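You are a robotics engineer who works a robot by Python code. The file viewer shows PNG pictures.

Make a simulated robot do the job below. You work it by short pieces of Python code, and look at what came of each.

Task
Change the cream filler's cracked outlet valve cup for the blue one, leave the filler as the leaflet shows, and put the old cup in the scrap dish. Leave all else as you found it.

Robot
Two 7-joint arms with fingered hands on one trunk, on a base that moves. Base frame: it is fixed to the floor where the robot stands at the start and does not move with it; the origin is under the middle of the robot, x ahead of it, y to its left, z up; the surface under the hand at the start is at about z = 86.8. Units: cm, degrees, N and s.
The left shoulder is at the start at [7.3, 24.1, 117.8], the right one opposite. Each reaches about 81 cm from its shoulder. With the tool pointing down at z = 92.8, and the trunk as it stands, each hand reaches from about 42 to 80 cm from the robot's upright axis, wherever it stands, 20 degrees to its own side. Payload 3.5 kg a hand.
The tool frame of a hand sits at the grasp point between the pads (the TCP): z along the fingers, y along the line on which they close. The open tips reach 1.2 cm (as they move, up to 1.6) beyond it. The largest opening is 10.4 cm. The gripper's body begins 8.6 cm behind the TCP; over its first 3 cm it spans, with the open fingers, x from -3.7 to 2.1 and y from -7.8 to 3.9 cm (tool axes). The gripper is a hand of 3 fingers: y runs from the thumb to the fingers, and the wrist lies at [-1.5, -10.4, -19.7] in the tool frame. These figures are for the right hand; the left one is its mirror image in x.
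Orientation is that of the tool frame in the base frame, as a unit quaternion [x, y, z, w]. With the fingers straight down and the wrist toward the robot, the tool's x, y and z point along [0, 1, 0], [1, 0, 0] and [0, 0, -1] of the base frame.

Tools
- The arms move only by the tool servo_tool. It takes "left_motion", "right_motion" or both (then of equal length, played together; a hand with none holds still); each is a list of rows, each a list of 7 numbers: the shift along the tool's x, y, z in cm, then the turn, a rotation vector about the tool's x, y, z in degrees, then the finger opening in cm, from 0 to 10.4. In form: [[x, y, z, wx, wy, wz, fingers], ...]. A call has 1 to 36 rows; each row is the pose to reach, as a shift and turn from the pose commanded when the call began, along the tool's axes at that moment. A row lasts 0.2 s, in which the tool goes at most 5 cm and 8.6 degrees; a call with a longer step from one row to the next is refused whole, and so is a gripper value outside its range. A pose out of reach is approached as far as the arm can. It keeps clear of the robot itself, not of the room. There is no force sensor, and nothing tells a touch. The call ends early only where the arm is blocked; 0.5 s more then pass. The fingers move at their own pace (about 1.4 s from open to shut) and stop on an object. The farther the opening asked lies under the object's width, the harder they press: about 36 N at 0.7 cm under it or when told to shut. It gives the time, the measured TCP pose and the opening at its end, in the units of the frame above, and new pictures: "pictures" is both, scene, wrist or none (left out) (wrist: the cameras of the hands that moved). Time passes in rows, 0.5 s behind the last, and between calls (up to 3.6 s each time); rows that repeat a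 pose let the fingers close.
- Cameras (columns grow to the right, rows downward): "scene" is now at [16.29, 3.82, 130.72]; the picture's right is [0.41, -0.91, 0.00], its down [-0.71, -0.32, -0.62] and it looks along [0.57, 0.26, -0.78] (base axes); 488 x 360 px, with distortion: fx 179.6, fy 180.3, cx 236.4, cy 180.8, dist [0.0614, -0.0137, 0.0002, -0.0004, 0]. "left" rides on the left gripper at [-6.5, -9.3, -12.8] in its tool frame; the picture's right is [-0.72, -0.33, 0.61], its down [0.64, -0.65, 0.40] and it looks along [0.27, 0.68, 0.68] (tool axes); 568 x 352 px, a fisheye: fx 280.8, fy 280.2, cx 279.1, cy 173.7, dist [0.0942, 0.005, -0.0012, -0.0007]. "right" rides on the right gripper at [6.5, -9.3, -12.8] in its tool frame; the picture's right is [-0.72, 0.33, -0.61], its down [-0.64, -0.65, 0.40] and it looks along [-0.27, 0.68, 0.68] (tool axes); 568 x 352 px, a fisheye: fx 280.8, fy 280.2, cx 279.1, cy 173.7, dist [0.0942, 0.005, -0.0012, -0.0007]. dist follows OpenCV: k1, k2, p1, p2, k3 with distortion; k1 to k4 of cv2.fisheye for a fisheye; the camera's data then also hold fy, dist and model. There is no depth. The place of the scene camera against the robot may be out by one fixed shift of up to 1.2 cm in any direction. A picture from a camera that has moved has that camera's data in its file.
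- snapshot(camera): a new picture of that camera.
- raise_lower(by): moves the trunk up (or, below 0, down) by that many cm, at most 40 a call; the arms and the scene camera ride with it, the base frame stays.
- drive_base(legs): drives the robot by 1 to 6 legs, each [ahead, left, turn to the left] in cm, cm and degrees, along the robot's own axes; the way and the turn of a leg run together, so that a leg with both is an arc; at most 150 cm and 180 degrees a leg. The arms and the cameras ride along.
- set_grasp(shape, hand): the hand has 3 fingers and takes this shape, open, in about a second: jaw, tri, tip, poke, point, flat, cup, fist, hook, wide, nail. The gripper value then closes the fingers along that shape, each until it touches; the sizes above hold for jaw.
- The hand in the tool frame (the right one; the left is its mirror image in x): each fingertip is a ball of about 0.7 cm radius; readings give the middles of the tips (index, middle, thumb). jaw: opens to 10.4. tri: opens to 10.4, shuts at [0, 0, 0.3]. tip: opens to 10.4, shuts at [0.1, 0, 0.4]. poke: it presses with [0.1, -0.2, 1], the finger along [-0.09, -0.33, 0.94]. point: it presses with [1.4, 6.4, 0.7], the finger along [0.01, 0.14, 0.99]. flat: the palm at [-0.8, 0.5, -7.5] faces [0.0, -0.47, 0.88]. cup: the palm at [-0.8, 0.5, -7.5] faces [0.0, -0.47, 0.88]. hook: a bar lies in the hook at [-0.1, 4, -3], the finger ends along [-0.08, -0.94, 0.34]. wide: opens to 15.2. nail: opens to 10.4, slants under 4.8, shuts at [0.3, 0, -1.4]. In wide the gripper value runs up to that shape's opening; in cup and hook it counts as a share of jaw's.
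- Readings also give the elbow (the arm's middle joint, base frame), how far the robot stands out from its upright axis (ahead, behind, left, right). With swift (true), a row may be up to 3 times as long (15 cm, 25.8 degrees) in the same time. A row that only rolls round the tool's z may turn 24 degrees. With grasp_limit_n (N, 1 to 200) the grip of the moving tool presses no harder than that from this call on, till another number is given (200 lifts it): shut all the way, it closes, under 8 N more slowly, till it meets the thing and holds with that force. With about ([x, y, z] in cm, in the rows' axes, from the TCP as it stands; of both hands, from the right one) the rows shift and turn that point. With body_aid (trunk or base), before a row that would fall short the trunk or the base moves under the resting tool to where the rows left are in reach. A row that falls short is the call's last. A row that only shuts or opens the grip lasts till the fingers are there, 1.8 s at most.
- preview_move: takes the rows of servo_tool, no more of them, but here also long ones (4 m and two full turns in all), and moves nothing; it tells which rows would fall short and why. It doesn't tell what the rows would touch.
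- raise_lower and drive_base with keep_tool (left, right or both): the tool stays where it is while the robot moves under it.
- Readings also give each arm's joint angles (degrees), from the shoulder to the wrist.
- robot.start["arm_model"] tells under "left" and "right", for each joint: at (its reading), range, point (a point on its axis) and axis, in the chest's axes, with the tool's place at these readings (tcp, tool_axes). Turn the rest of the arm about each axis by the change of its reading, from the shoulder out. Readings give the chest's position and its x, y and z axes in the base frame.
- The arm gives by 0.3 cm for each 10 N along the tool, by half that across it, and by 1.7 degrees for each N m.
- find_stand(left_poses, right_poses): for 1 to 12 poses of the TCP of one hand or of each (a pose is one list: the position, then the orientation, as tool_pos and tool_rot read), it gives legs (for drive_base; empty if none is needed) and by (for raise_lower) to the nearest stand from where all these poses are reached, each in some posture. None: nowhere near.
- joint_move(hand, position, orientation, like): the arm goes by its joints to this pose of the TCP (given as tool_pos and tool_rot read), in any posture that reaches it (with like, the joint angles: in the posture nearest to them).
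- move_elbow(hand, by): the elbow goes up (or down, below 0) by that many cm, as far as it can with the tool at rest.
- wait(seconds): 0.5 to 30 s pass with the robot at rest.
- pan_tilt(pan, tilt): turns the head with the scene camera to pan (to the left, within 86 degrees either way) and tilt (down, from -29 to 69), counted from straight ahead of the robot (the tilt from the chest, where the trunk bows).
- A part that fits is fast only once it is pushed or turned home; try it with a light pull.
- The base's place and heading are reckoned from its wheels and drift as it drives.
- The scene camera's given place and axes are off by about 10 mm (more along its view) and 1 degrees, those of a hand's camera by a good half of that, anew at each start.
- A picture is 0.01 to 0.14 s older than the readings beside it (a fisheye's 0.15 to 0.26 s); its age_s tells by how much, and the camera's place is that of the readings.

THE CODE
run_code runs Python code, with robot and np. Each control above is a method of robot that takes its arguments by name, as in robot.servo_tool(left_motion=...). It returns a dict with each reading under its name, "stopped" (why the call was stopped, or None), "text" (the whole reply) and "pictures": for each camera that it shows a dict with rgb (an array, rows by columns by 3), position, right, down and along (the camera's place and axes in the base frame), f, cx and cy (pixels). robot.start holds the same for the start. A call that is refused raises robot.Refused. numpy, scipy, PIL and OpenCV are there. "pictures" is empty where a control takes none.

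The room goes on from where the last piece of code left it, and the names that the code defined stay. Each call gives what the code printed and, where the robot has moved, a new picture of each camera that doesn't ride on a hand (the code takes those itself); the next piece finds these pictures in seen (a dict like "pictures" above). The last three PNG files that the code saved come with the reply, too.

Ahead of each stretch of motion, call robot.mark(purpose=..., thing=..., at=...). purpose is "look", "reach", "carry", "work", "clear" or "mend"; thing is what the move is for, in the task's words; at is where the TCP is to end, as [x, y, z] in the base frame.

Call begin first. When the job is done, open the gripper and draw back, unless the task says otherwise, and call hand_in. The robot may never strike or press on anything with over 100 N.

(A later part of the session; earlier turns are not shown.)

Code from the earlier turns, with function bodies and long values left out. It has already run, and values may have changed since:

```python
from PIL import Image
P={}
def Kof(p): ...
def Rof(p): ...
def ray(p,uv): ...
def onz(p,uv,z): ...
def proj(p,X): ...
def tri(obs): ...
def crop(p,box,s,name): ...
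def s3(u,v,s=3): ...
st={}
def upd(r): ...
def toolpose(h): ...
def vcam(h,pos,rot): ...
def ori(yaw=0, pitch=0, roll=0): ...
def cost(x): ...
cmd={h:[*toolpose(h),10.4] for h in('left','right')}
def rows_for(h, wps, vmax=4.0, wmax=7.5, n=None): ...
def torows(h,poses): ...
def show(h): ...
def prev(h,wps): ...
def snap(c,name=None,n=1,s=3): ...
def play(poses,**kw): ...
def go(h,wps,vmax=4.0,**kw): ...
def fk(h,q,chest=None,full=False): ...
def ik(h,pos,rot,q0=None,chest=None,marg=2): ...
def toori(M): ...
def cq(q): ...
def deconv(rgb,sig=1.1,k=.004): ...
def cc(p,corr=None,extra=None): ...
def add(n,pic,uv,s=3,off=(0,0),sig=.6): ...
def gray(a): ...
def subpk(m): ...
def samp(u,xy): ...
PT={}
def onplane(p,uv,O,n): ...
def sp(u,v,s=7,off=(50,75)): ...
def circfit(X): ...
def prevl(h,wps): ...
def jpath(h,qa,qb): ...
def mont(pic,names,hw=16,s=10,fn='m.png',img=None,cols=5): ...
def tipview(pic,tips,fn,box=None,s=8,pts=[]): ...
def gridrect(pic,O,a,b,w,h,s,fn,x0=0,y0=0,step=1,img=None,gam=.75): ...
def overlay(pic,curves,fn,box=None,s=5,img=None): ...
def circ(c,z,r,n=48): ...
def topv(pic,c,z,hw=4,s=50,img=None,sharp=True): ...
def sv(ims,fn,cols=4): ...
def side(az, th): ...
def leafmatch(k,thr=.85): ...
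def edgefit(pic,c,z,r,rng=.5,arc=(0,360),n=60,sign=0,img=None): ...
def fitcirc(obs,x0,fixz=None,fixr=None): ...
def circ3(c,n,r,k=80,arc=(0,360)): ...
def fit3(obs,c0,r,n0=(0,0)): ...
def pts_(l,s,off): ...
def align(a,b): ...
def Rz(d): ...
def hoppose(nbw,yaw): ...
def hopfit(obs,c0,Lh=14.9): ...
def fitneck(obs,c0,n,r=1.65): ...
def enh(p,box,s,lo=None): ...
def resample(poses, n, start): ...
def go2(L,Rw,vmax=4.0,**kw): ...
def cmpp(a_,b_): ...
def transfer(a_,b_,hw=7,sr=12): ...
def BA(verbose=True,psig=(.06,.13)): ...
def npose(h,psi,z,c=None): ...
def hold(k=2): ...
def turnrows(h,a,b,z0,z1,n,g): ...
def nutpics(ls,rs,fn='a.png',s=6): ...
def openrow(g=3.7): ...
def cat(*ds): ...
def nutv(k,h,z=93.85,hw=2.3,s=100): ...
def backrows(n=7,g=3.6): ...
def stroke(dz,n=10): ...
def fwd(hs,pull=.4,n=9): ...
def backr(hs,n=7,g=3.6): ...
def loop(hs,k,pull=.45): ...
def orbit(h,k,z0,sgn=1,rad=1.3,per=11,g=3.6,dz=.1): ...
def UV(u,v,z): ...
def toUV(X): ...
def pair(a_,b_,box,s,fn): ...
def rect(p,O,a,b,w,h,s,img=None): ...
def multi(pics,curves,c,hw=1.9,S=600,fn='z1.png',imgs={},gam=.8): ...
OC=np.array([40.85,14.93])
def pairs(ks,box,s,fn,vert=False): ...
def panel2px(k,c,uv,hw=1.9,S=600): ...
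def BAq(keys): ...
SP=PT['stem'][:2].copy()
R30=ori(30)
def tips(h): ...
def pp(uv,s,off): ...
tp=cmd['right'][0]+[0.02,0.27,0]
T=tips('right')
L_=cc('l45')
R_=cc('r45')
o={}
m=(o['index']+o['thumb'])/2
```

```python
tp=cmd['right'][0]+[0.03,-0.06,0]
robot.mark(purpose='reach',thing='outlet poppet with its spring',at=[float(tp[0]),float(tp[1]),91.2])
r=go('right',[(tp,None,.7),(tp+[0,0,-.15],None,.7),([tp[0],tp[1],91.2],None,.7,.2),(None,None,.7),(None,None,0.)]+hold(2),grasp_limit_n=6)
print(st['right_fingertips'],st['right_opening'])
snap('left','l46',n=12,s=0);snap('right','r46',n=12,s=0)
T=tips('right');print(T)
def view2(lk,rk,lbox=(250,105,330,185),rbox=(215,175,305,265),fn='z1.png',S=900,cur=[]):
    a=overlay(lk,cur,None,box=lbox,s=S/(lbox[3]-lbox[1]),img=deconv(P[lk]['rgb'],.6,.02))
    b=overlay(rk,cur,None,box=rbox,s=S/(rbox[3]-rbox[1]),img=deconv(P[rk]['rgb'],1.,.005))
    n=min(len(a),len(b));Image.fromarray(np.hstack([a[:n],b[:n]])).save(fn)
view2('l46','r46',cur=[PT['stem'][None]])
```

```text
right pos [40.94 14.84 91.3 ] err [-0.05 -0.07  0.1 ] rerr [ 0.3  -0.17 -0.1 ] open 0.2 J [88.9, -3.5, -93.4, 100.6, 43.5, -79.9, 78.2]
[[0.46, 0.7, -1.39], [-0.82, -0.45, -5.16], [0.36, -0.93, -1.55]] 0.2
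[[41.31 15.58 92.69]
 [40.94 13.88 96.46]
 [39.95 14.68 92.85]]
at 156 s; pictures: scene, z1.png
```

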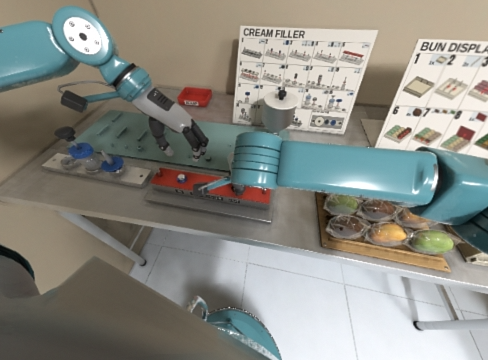

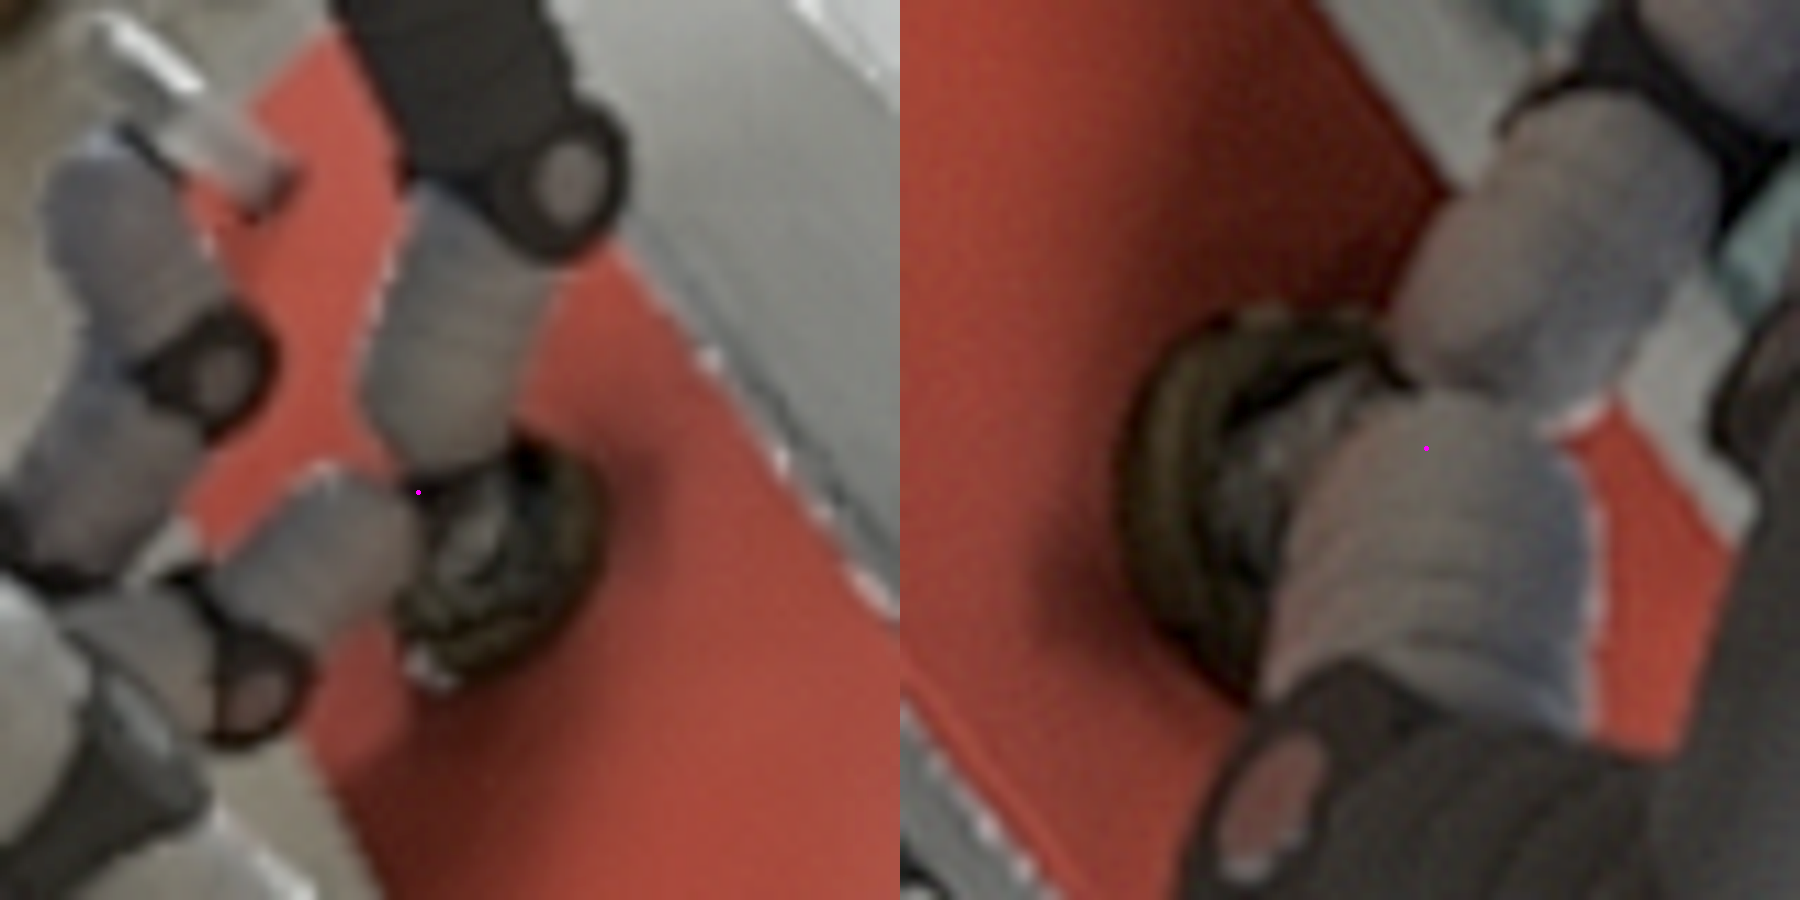

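```python
PG=cmd['right'][0].copy()
robot.mark(purpose='carry',thing='outlet poppet with its spring',at=list(map(float,PG+[0,0,1.1])))
r=go('right',[(PG+[0,0,1.1],None,0.,.4)]+hold(2))
print(st['right_fingertips'],st['right_opening'])
snap('left','l47',n=12,s=0);snap('right','r47',n=12,s=0)
T=tips('right');print(T)
view2('l47','r47',cur=[PT['stem'][None]])
```

```text
right pos [41.09 14.94 92.31] err [0.1  0.03 0.01] rerr [ 0.06  0.1  -0.  ] open 0.13 J [89.7, -3.5, -92.3, 100.9, 44.7, -80.8, 77.7]
[[0.46, 0.7, -1.39], [-0.81, -0.31, -5.38], [0.19, -0.96, -1.59]] 0.13
[[41.47 15.69 93.7 ]
 [41.24 14.08 97.69]
 [40.17 14.62 93.9 ]]
at 157 s; pictures: scene, z1.png
```

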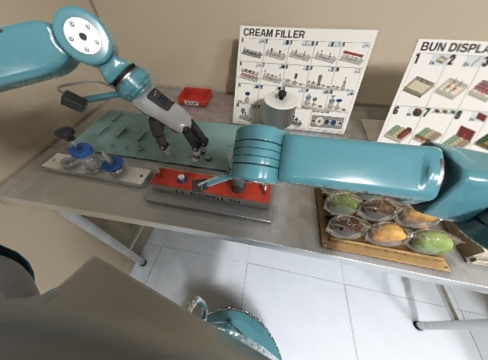

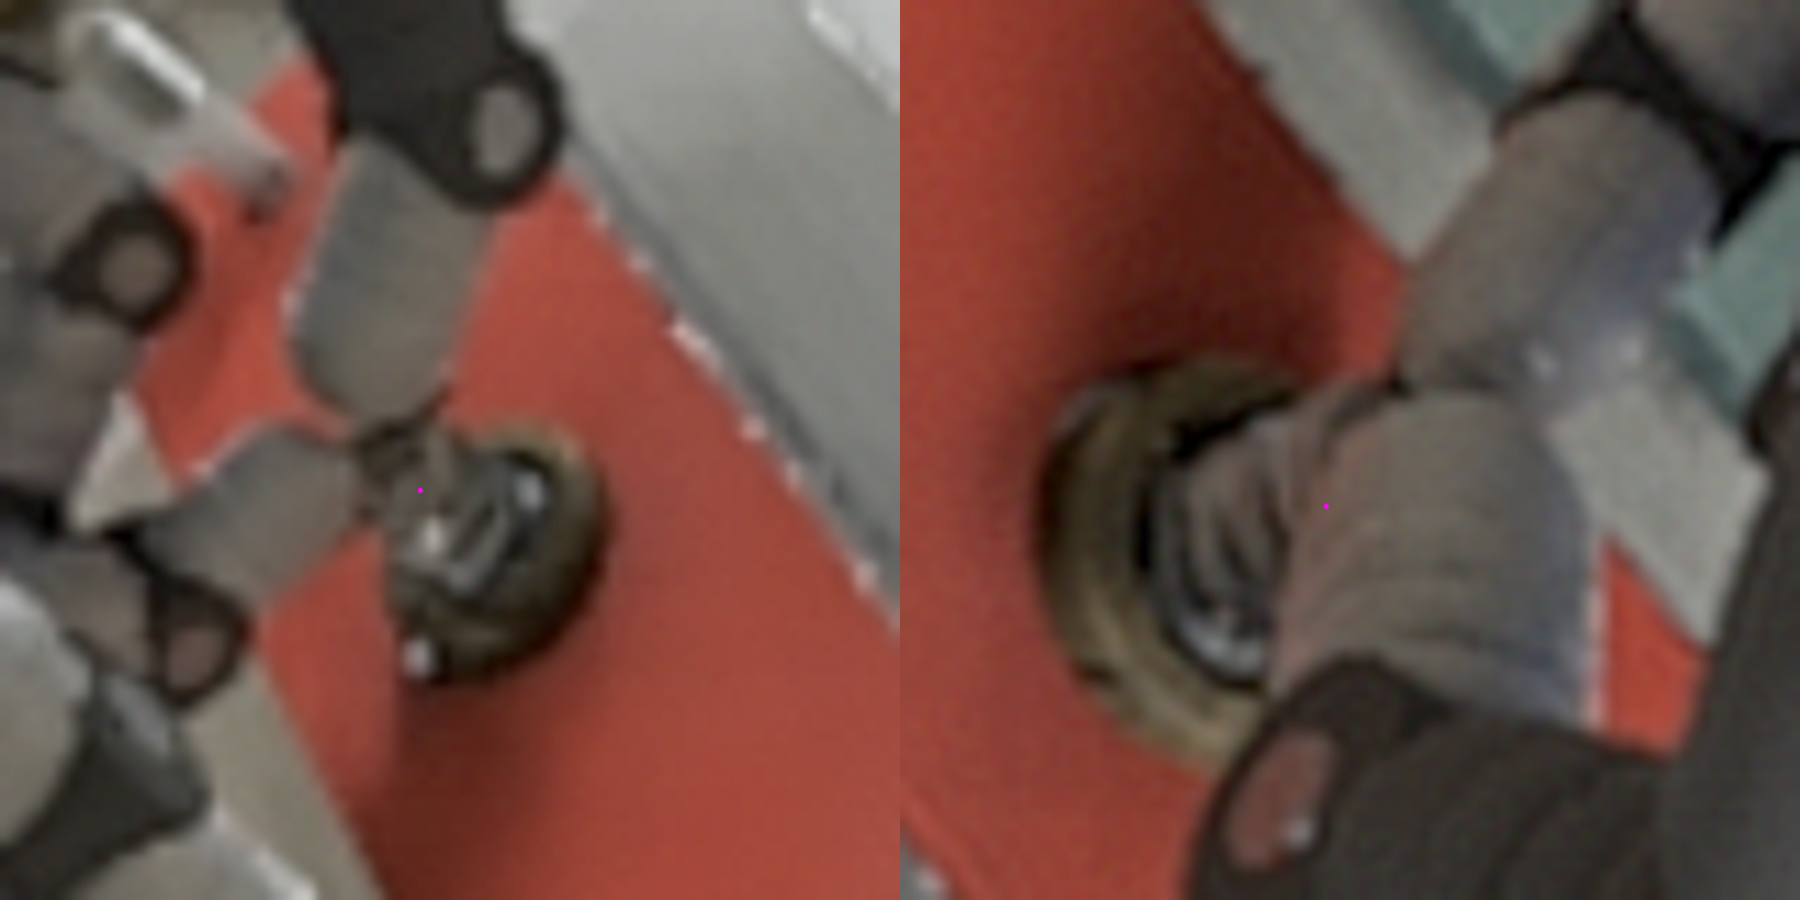

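```python
robot.mark(purpose='carry',thing='outlet poppet with its spring',at=list(map(float,PG+[0,0,3.0])))
r=go('right',[(PG+[0,0,3.0],None,0.,.5)]+hold(2))
print(st['right_fingertips'],st['right_opening'])
snap('left','l48',n=12,s=0);snap('right','r48',n=12,s=0)
T=tips('right');print(T)
view2('l48','r48',lbox=(240,95,320,175),rbox=(200,180,290,270))
```

```text
right pos [41.07 14.88 94.21] err [ 0.08 -0.03  0.01] rerr [ 0.06  0.1  -0.  ] open 0.13 J [91.3, -3.6, -90.1, 101.5, 46.8, -82.4, 76.9]
[[0.46, 0.7, -1.39], [-0.81, -0.31, -5.38], [0.19, -0.96, -1.59]] 0.13
[[41.45 15.63 95.6 ]
 [41.22 14.02 99.59]
 [40.15 14.56 95.8 ]]
at 158 s; pictures: scene, z1.png
```

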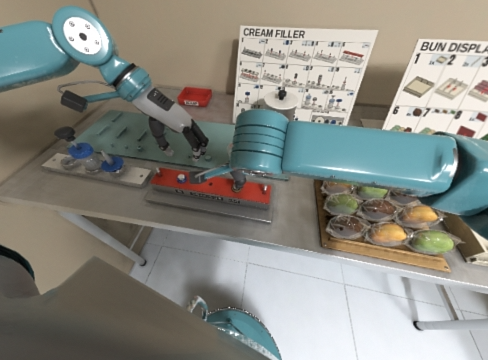

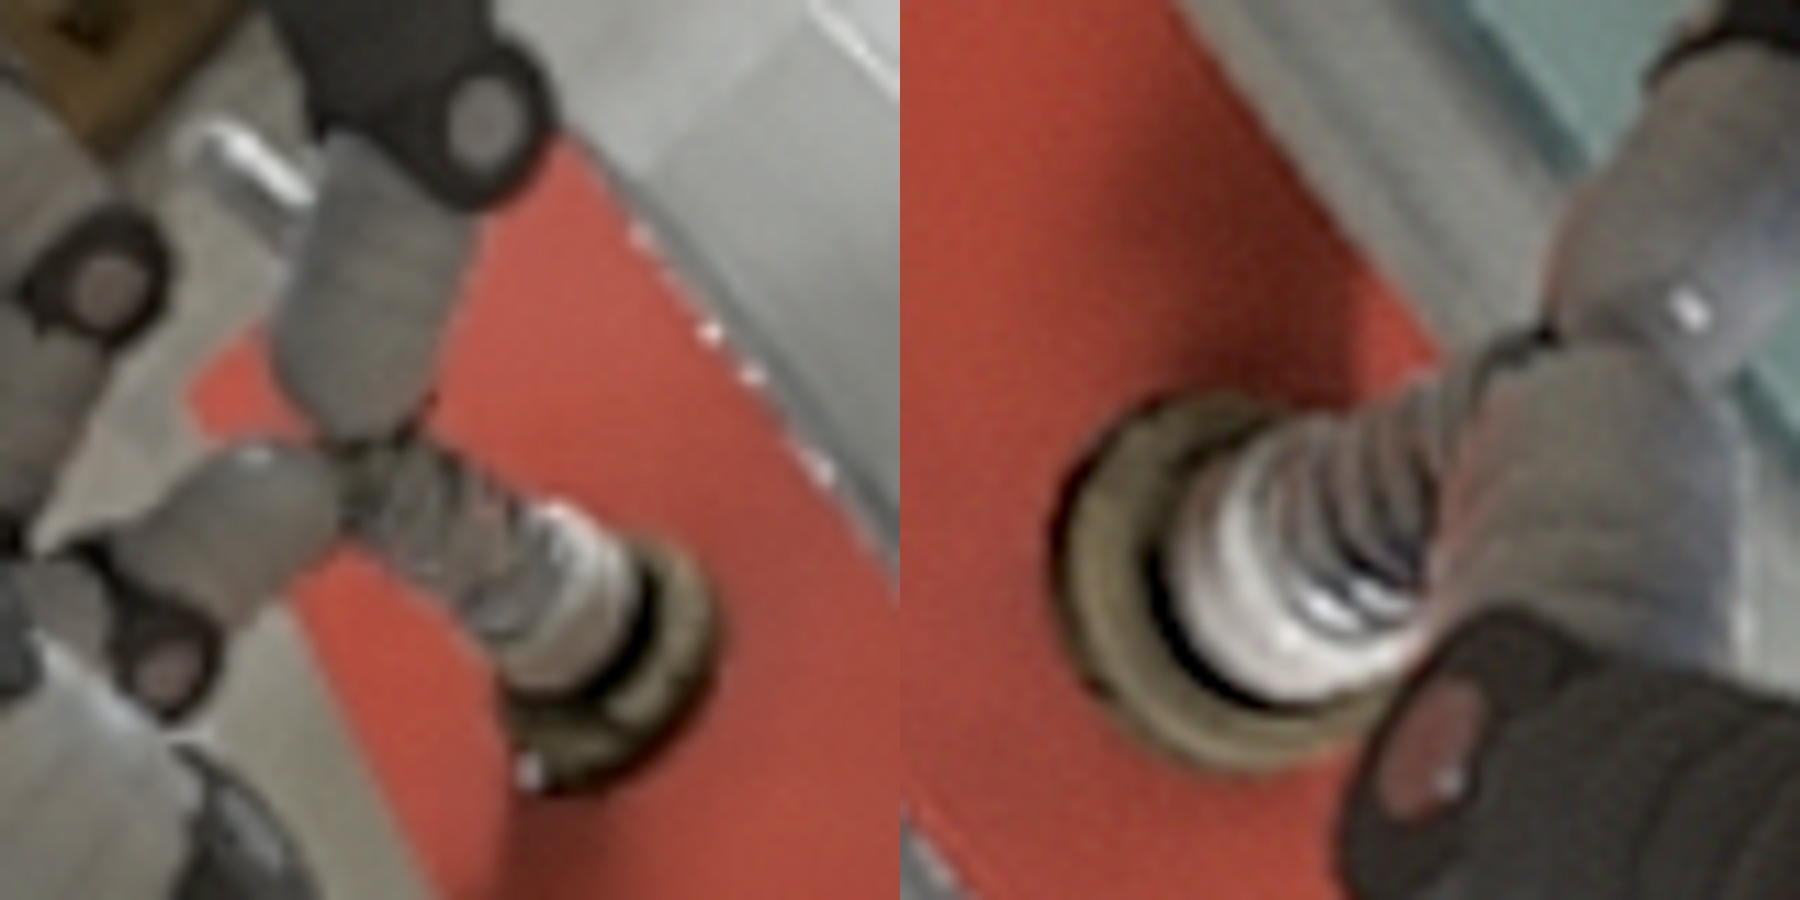

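```python
HP=np.array([40.86,14.97])
multi(['r48','l48'],[circ(OC,91.05,1.32),circ(HP,91.55,.85,30),circ(HP,92.35,.85,30),circ(HP,94.9,.75,20),circ(HP,95.3,.33,12)],[*OC,92.8],hw=2.8,S=900,fn='z1.png')
s=cc('s_b')
for u in [(938/3,460/3),(965/3,738/3),(968/3,560/3),(975/3,610/3)]: print(toUV(onz(s,u,87.5)),toUV(onz(s,u,90.)))
print(toUV(PT['matNR']))
PH=UV(-6.3,2.5,89.6)
wR=[(PG+[0,0,3.6],None,0.,.6),(UV(4.5,1.8,95.2),None,0.,1.6),(UV(0,3.5,95.2),None,0.,2.4),(UV(-5,3,94.5),None,0.,2.4),(PH+[0,0,2.5],None,0.,1.6),(PH,None,0.,.9)]
print(robot.preview_move(right_motion=torows('right',rows_for('right',wR)))['text'],len(rows_for('right',wR)))
```

```text
[-14.21  21.47  87.5 ] [-13.25  18.56  90.  ]
[-14.42  -9.34  87.5 ] [-13.45 -10.4   90.  ]
[-16.22   7.96  87.5 ] [-15.14   5.86  90.  ]
[-16.32   2.41  87.5 ] [-15.23   0.64  90.  ]
[-6.72  9.24 86.78]
every row is in reach
right fingertips at the last pose, as now bent (base frame): [[46.7, 3.0, 91.0], [46.5, 1.5, 95.0], [45.5, 2.1, 91.1]] 14
at 158 s; pictures: scene, z1.png
```

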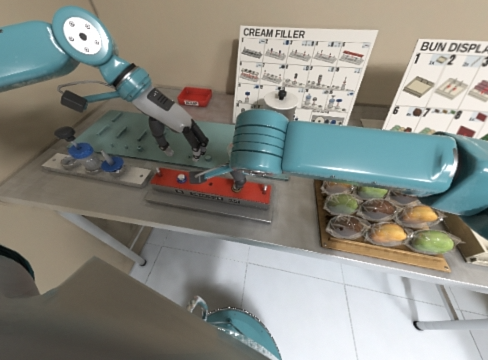

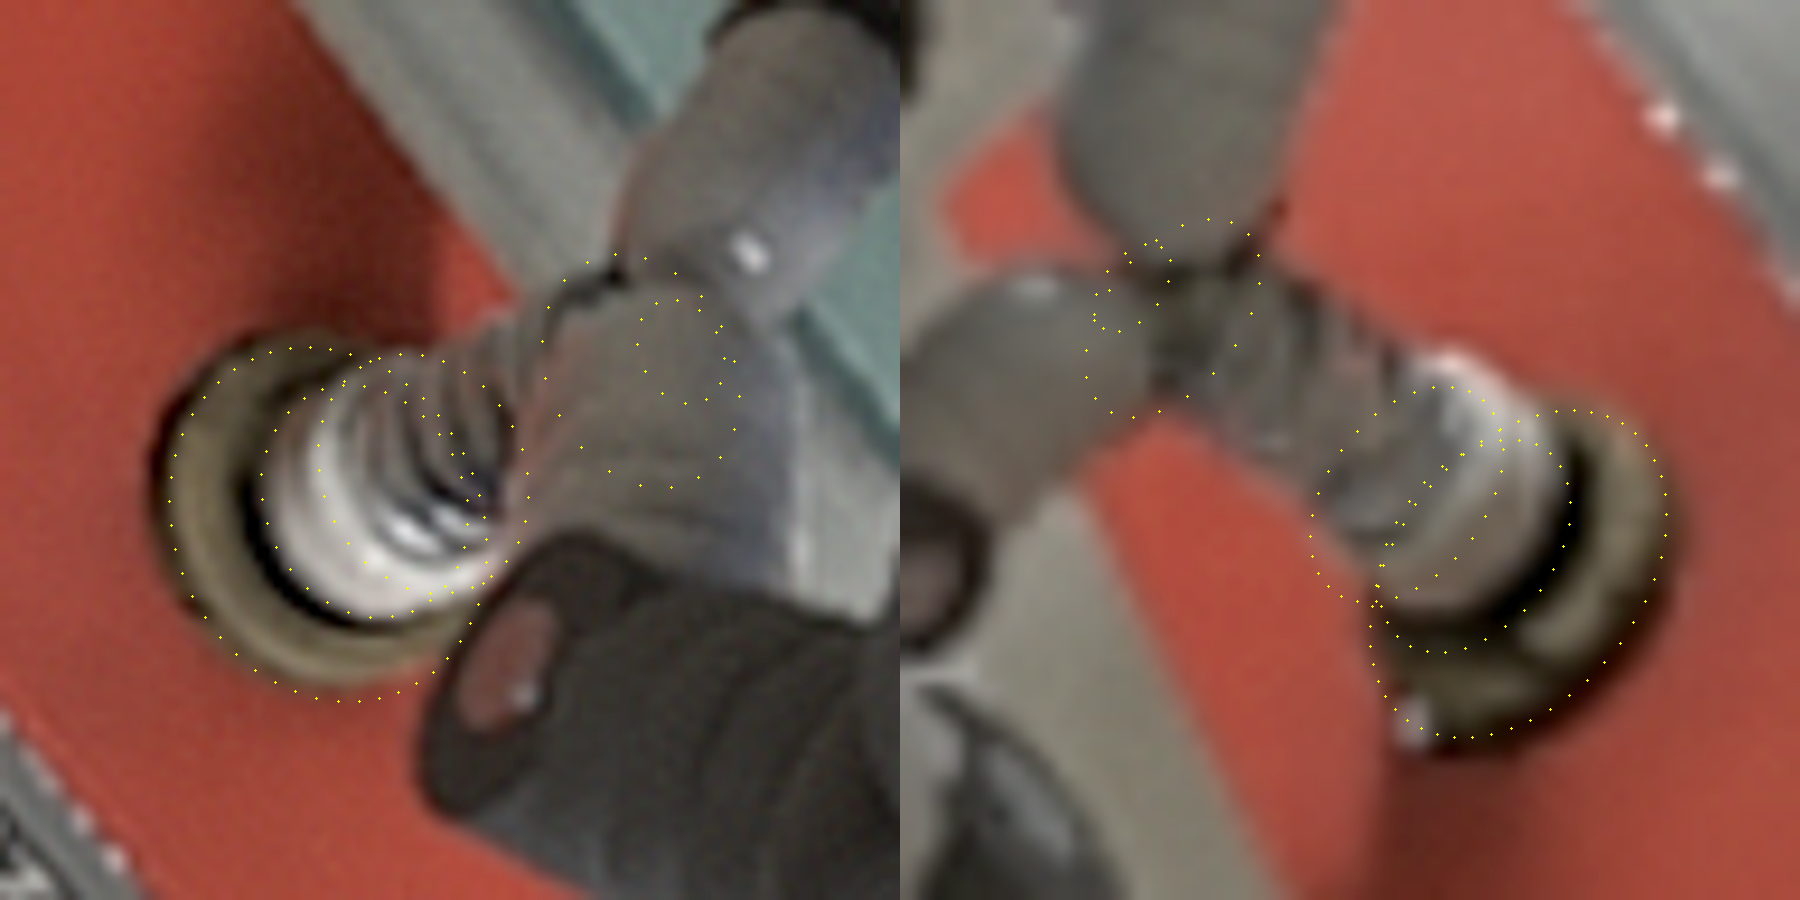

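```python
robot.mark(purpose='reach',thing='old outlet valve cup',at=[float(OC[0]),float(OC[1]),93.0])
r=upd(robot.set_grasp(shape='nail',hand='left'));cmd['left'][2]=10.4
PH=UV(-6.5,2.5,89.55)
wR=[(PG+[0,0,3.6],None,0.,.6),(UV(4.5,1.8,95.2),None,0.,1.6),(UV(0,3.5,95.2),None,0.,2.4),(UV(-5,3,94.5),None,0.,2.4),(PH+[0,0,2.5],None,0.,1.6),(PH,None,0.,.9)]
RL=ori(-77);OC=np.array([40.85,14.94])
lp=np.array([*OC,93.2])-RL.apply([-.2,0,0])
wL=[(None,None,9.0),(None,None,7.5),(UV(18,.8,99),None,6.,1.3),(lp+[0,0,3.5],None,3.7,2.0),(lp,None,3.7,.9)]
a=rows_for('left',wL);b=rows_for('right',wR);print(len(a),len(b))
robot.mark(purpose='carry',thing='outlet poppet with its spring',at=list(map(float,PH)))
r=play({'left':a+[a[-1]]*2,'right':b})
print(st['left_fingertips'],st['left_opening'],st['right_fingertips'],st['right_opening'])
snap('left','l49',n=12,s=2.5);snap('right','r49',n=12,s=2.5)
```

```text
14 14
left pos [41.1  15.03 93.17] err [ 0.06  0.05 -0.03] rerr [-0.07 -0.35  0.21] open 3.61 J [82.4, 59.8, -79.4, 122.5, 91.8, -55.6, -18.3]
right pos [46.5   2.19 89.49] err [ 0.13  0.04 -0.06] rerr [ 0.06  0.1  -0.  ] open 0.13 J [86.6, 21.2, -92.5, 112.0, 42.9, -71.4, 67.7]
[[-0.19, 2.54, -1.44], [0.81, -0.4, -4.72], [-0.09, -2.6, -1.49]] 3.61 [[0.46, 0.7, -1.39], [-0.81, -0.31, -5.38], [0.19, -0.96, -1.59]] 0.13
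at 163 s; pictures: scene, l49.png, r49.png
```

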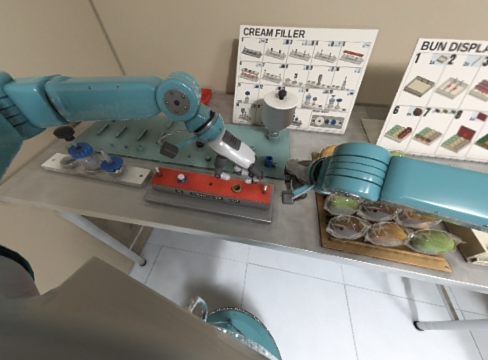

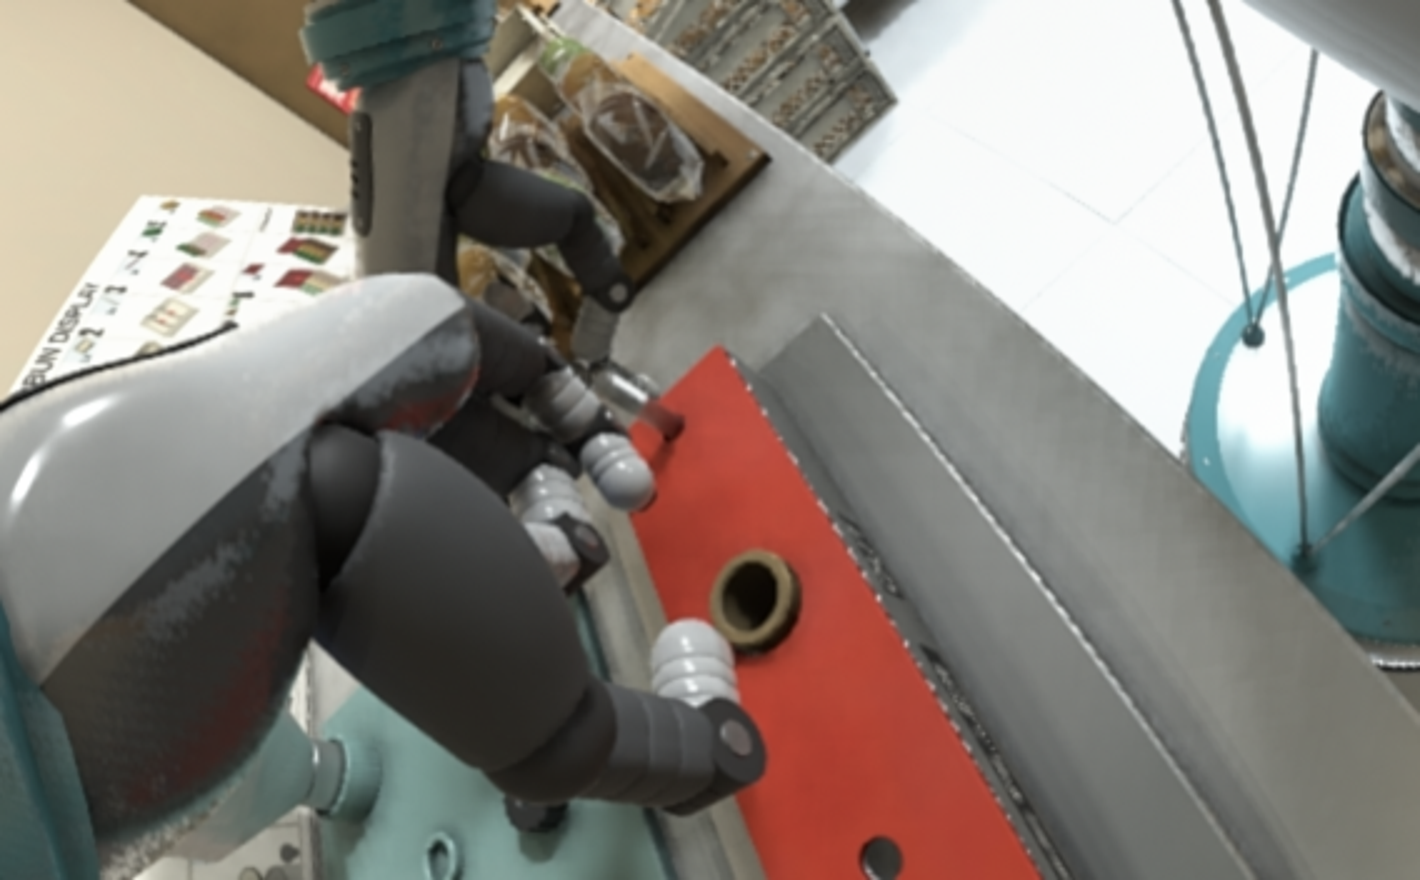

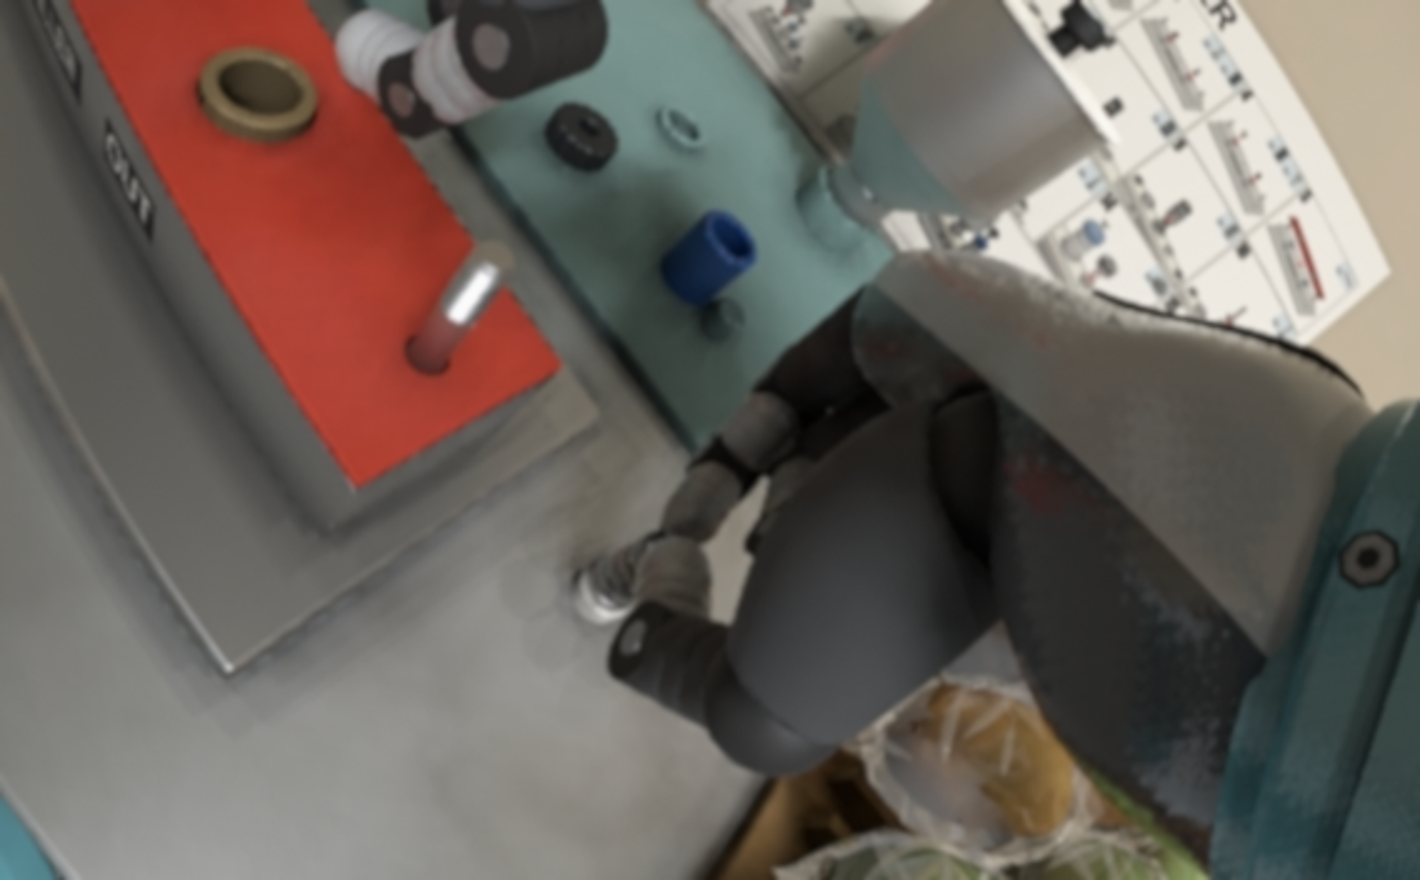

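```python
T=tips('left');print(T,(T[0]+T[2])/2)
for k in ['l49','r49']:
    pass
a=multi(['l49','r49'],[circ(OC,91.08,1.32),circ(OC,91.08,.9,30),circ(OC,90.85,1.4,30)],[*OC,91.],hw=2.,S=900,fn='z1.png')
pl=[PT[k][None] for k in ['studR','cuptop','gNR','gFR','gmid','baseNR','pegR','smallring','bigring']]
overlay('l49',pl+[T[0][None],T[2][None]],'z2.png',box=(160,100,400,352),s=6)
overlay('r49',pl+[T[0][None],T[2][None]],'z3.png',box=(40,0,340,280),s=6,img=deconv(P['r49']['rgb'],1.,.005));
```

```text
[[41.49 12.52 94.62]
 [41.77 15.61 97.89]
 [40.41 17.54 94.65]] [40.95 15.03 94.63]
at 163 s; pictures: z1.png, z2.png, z3.png
```

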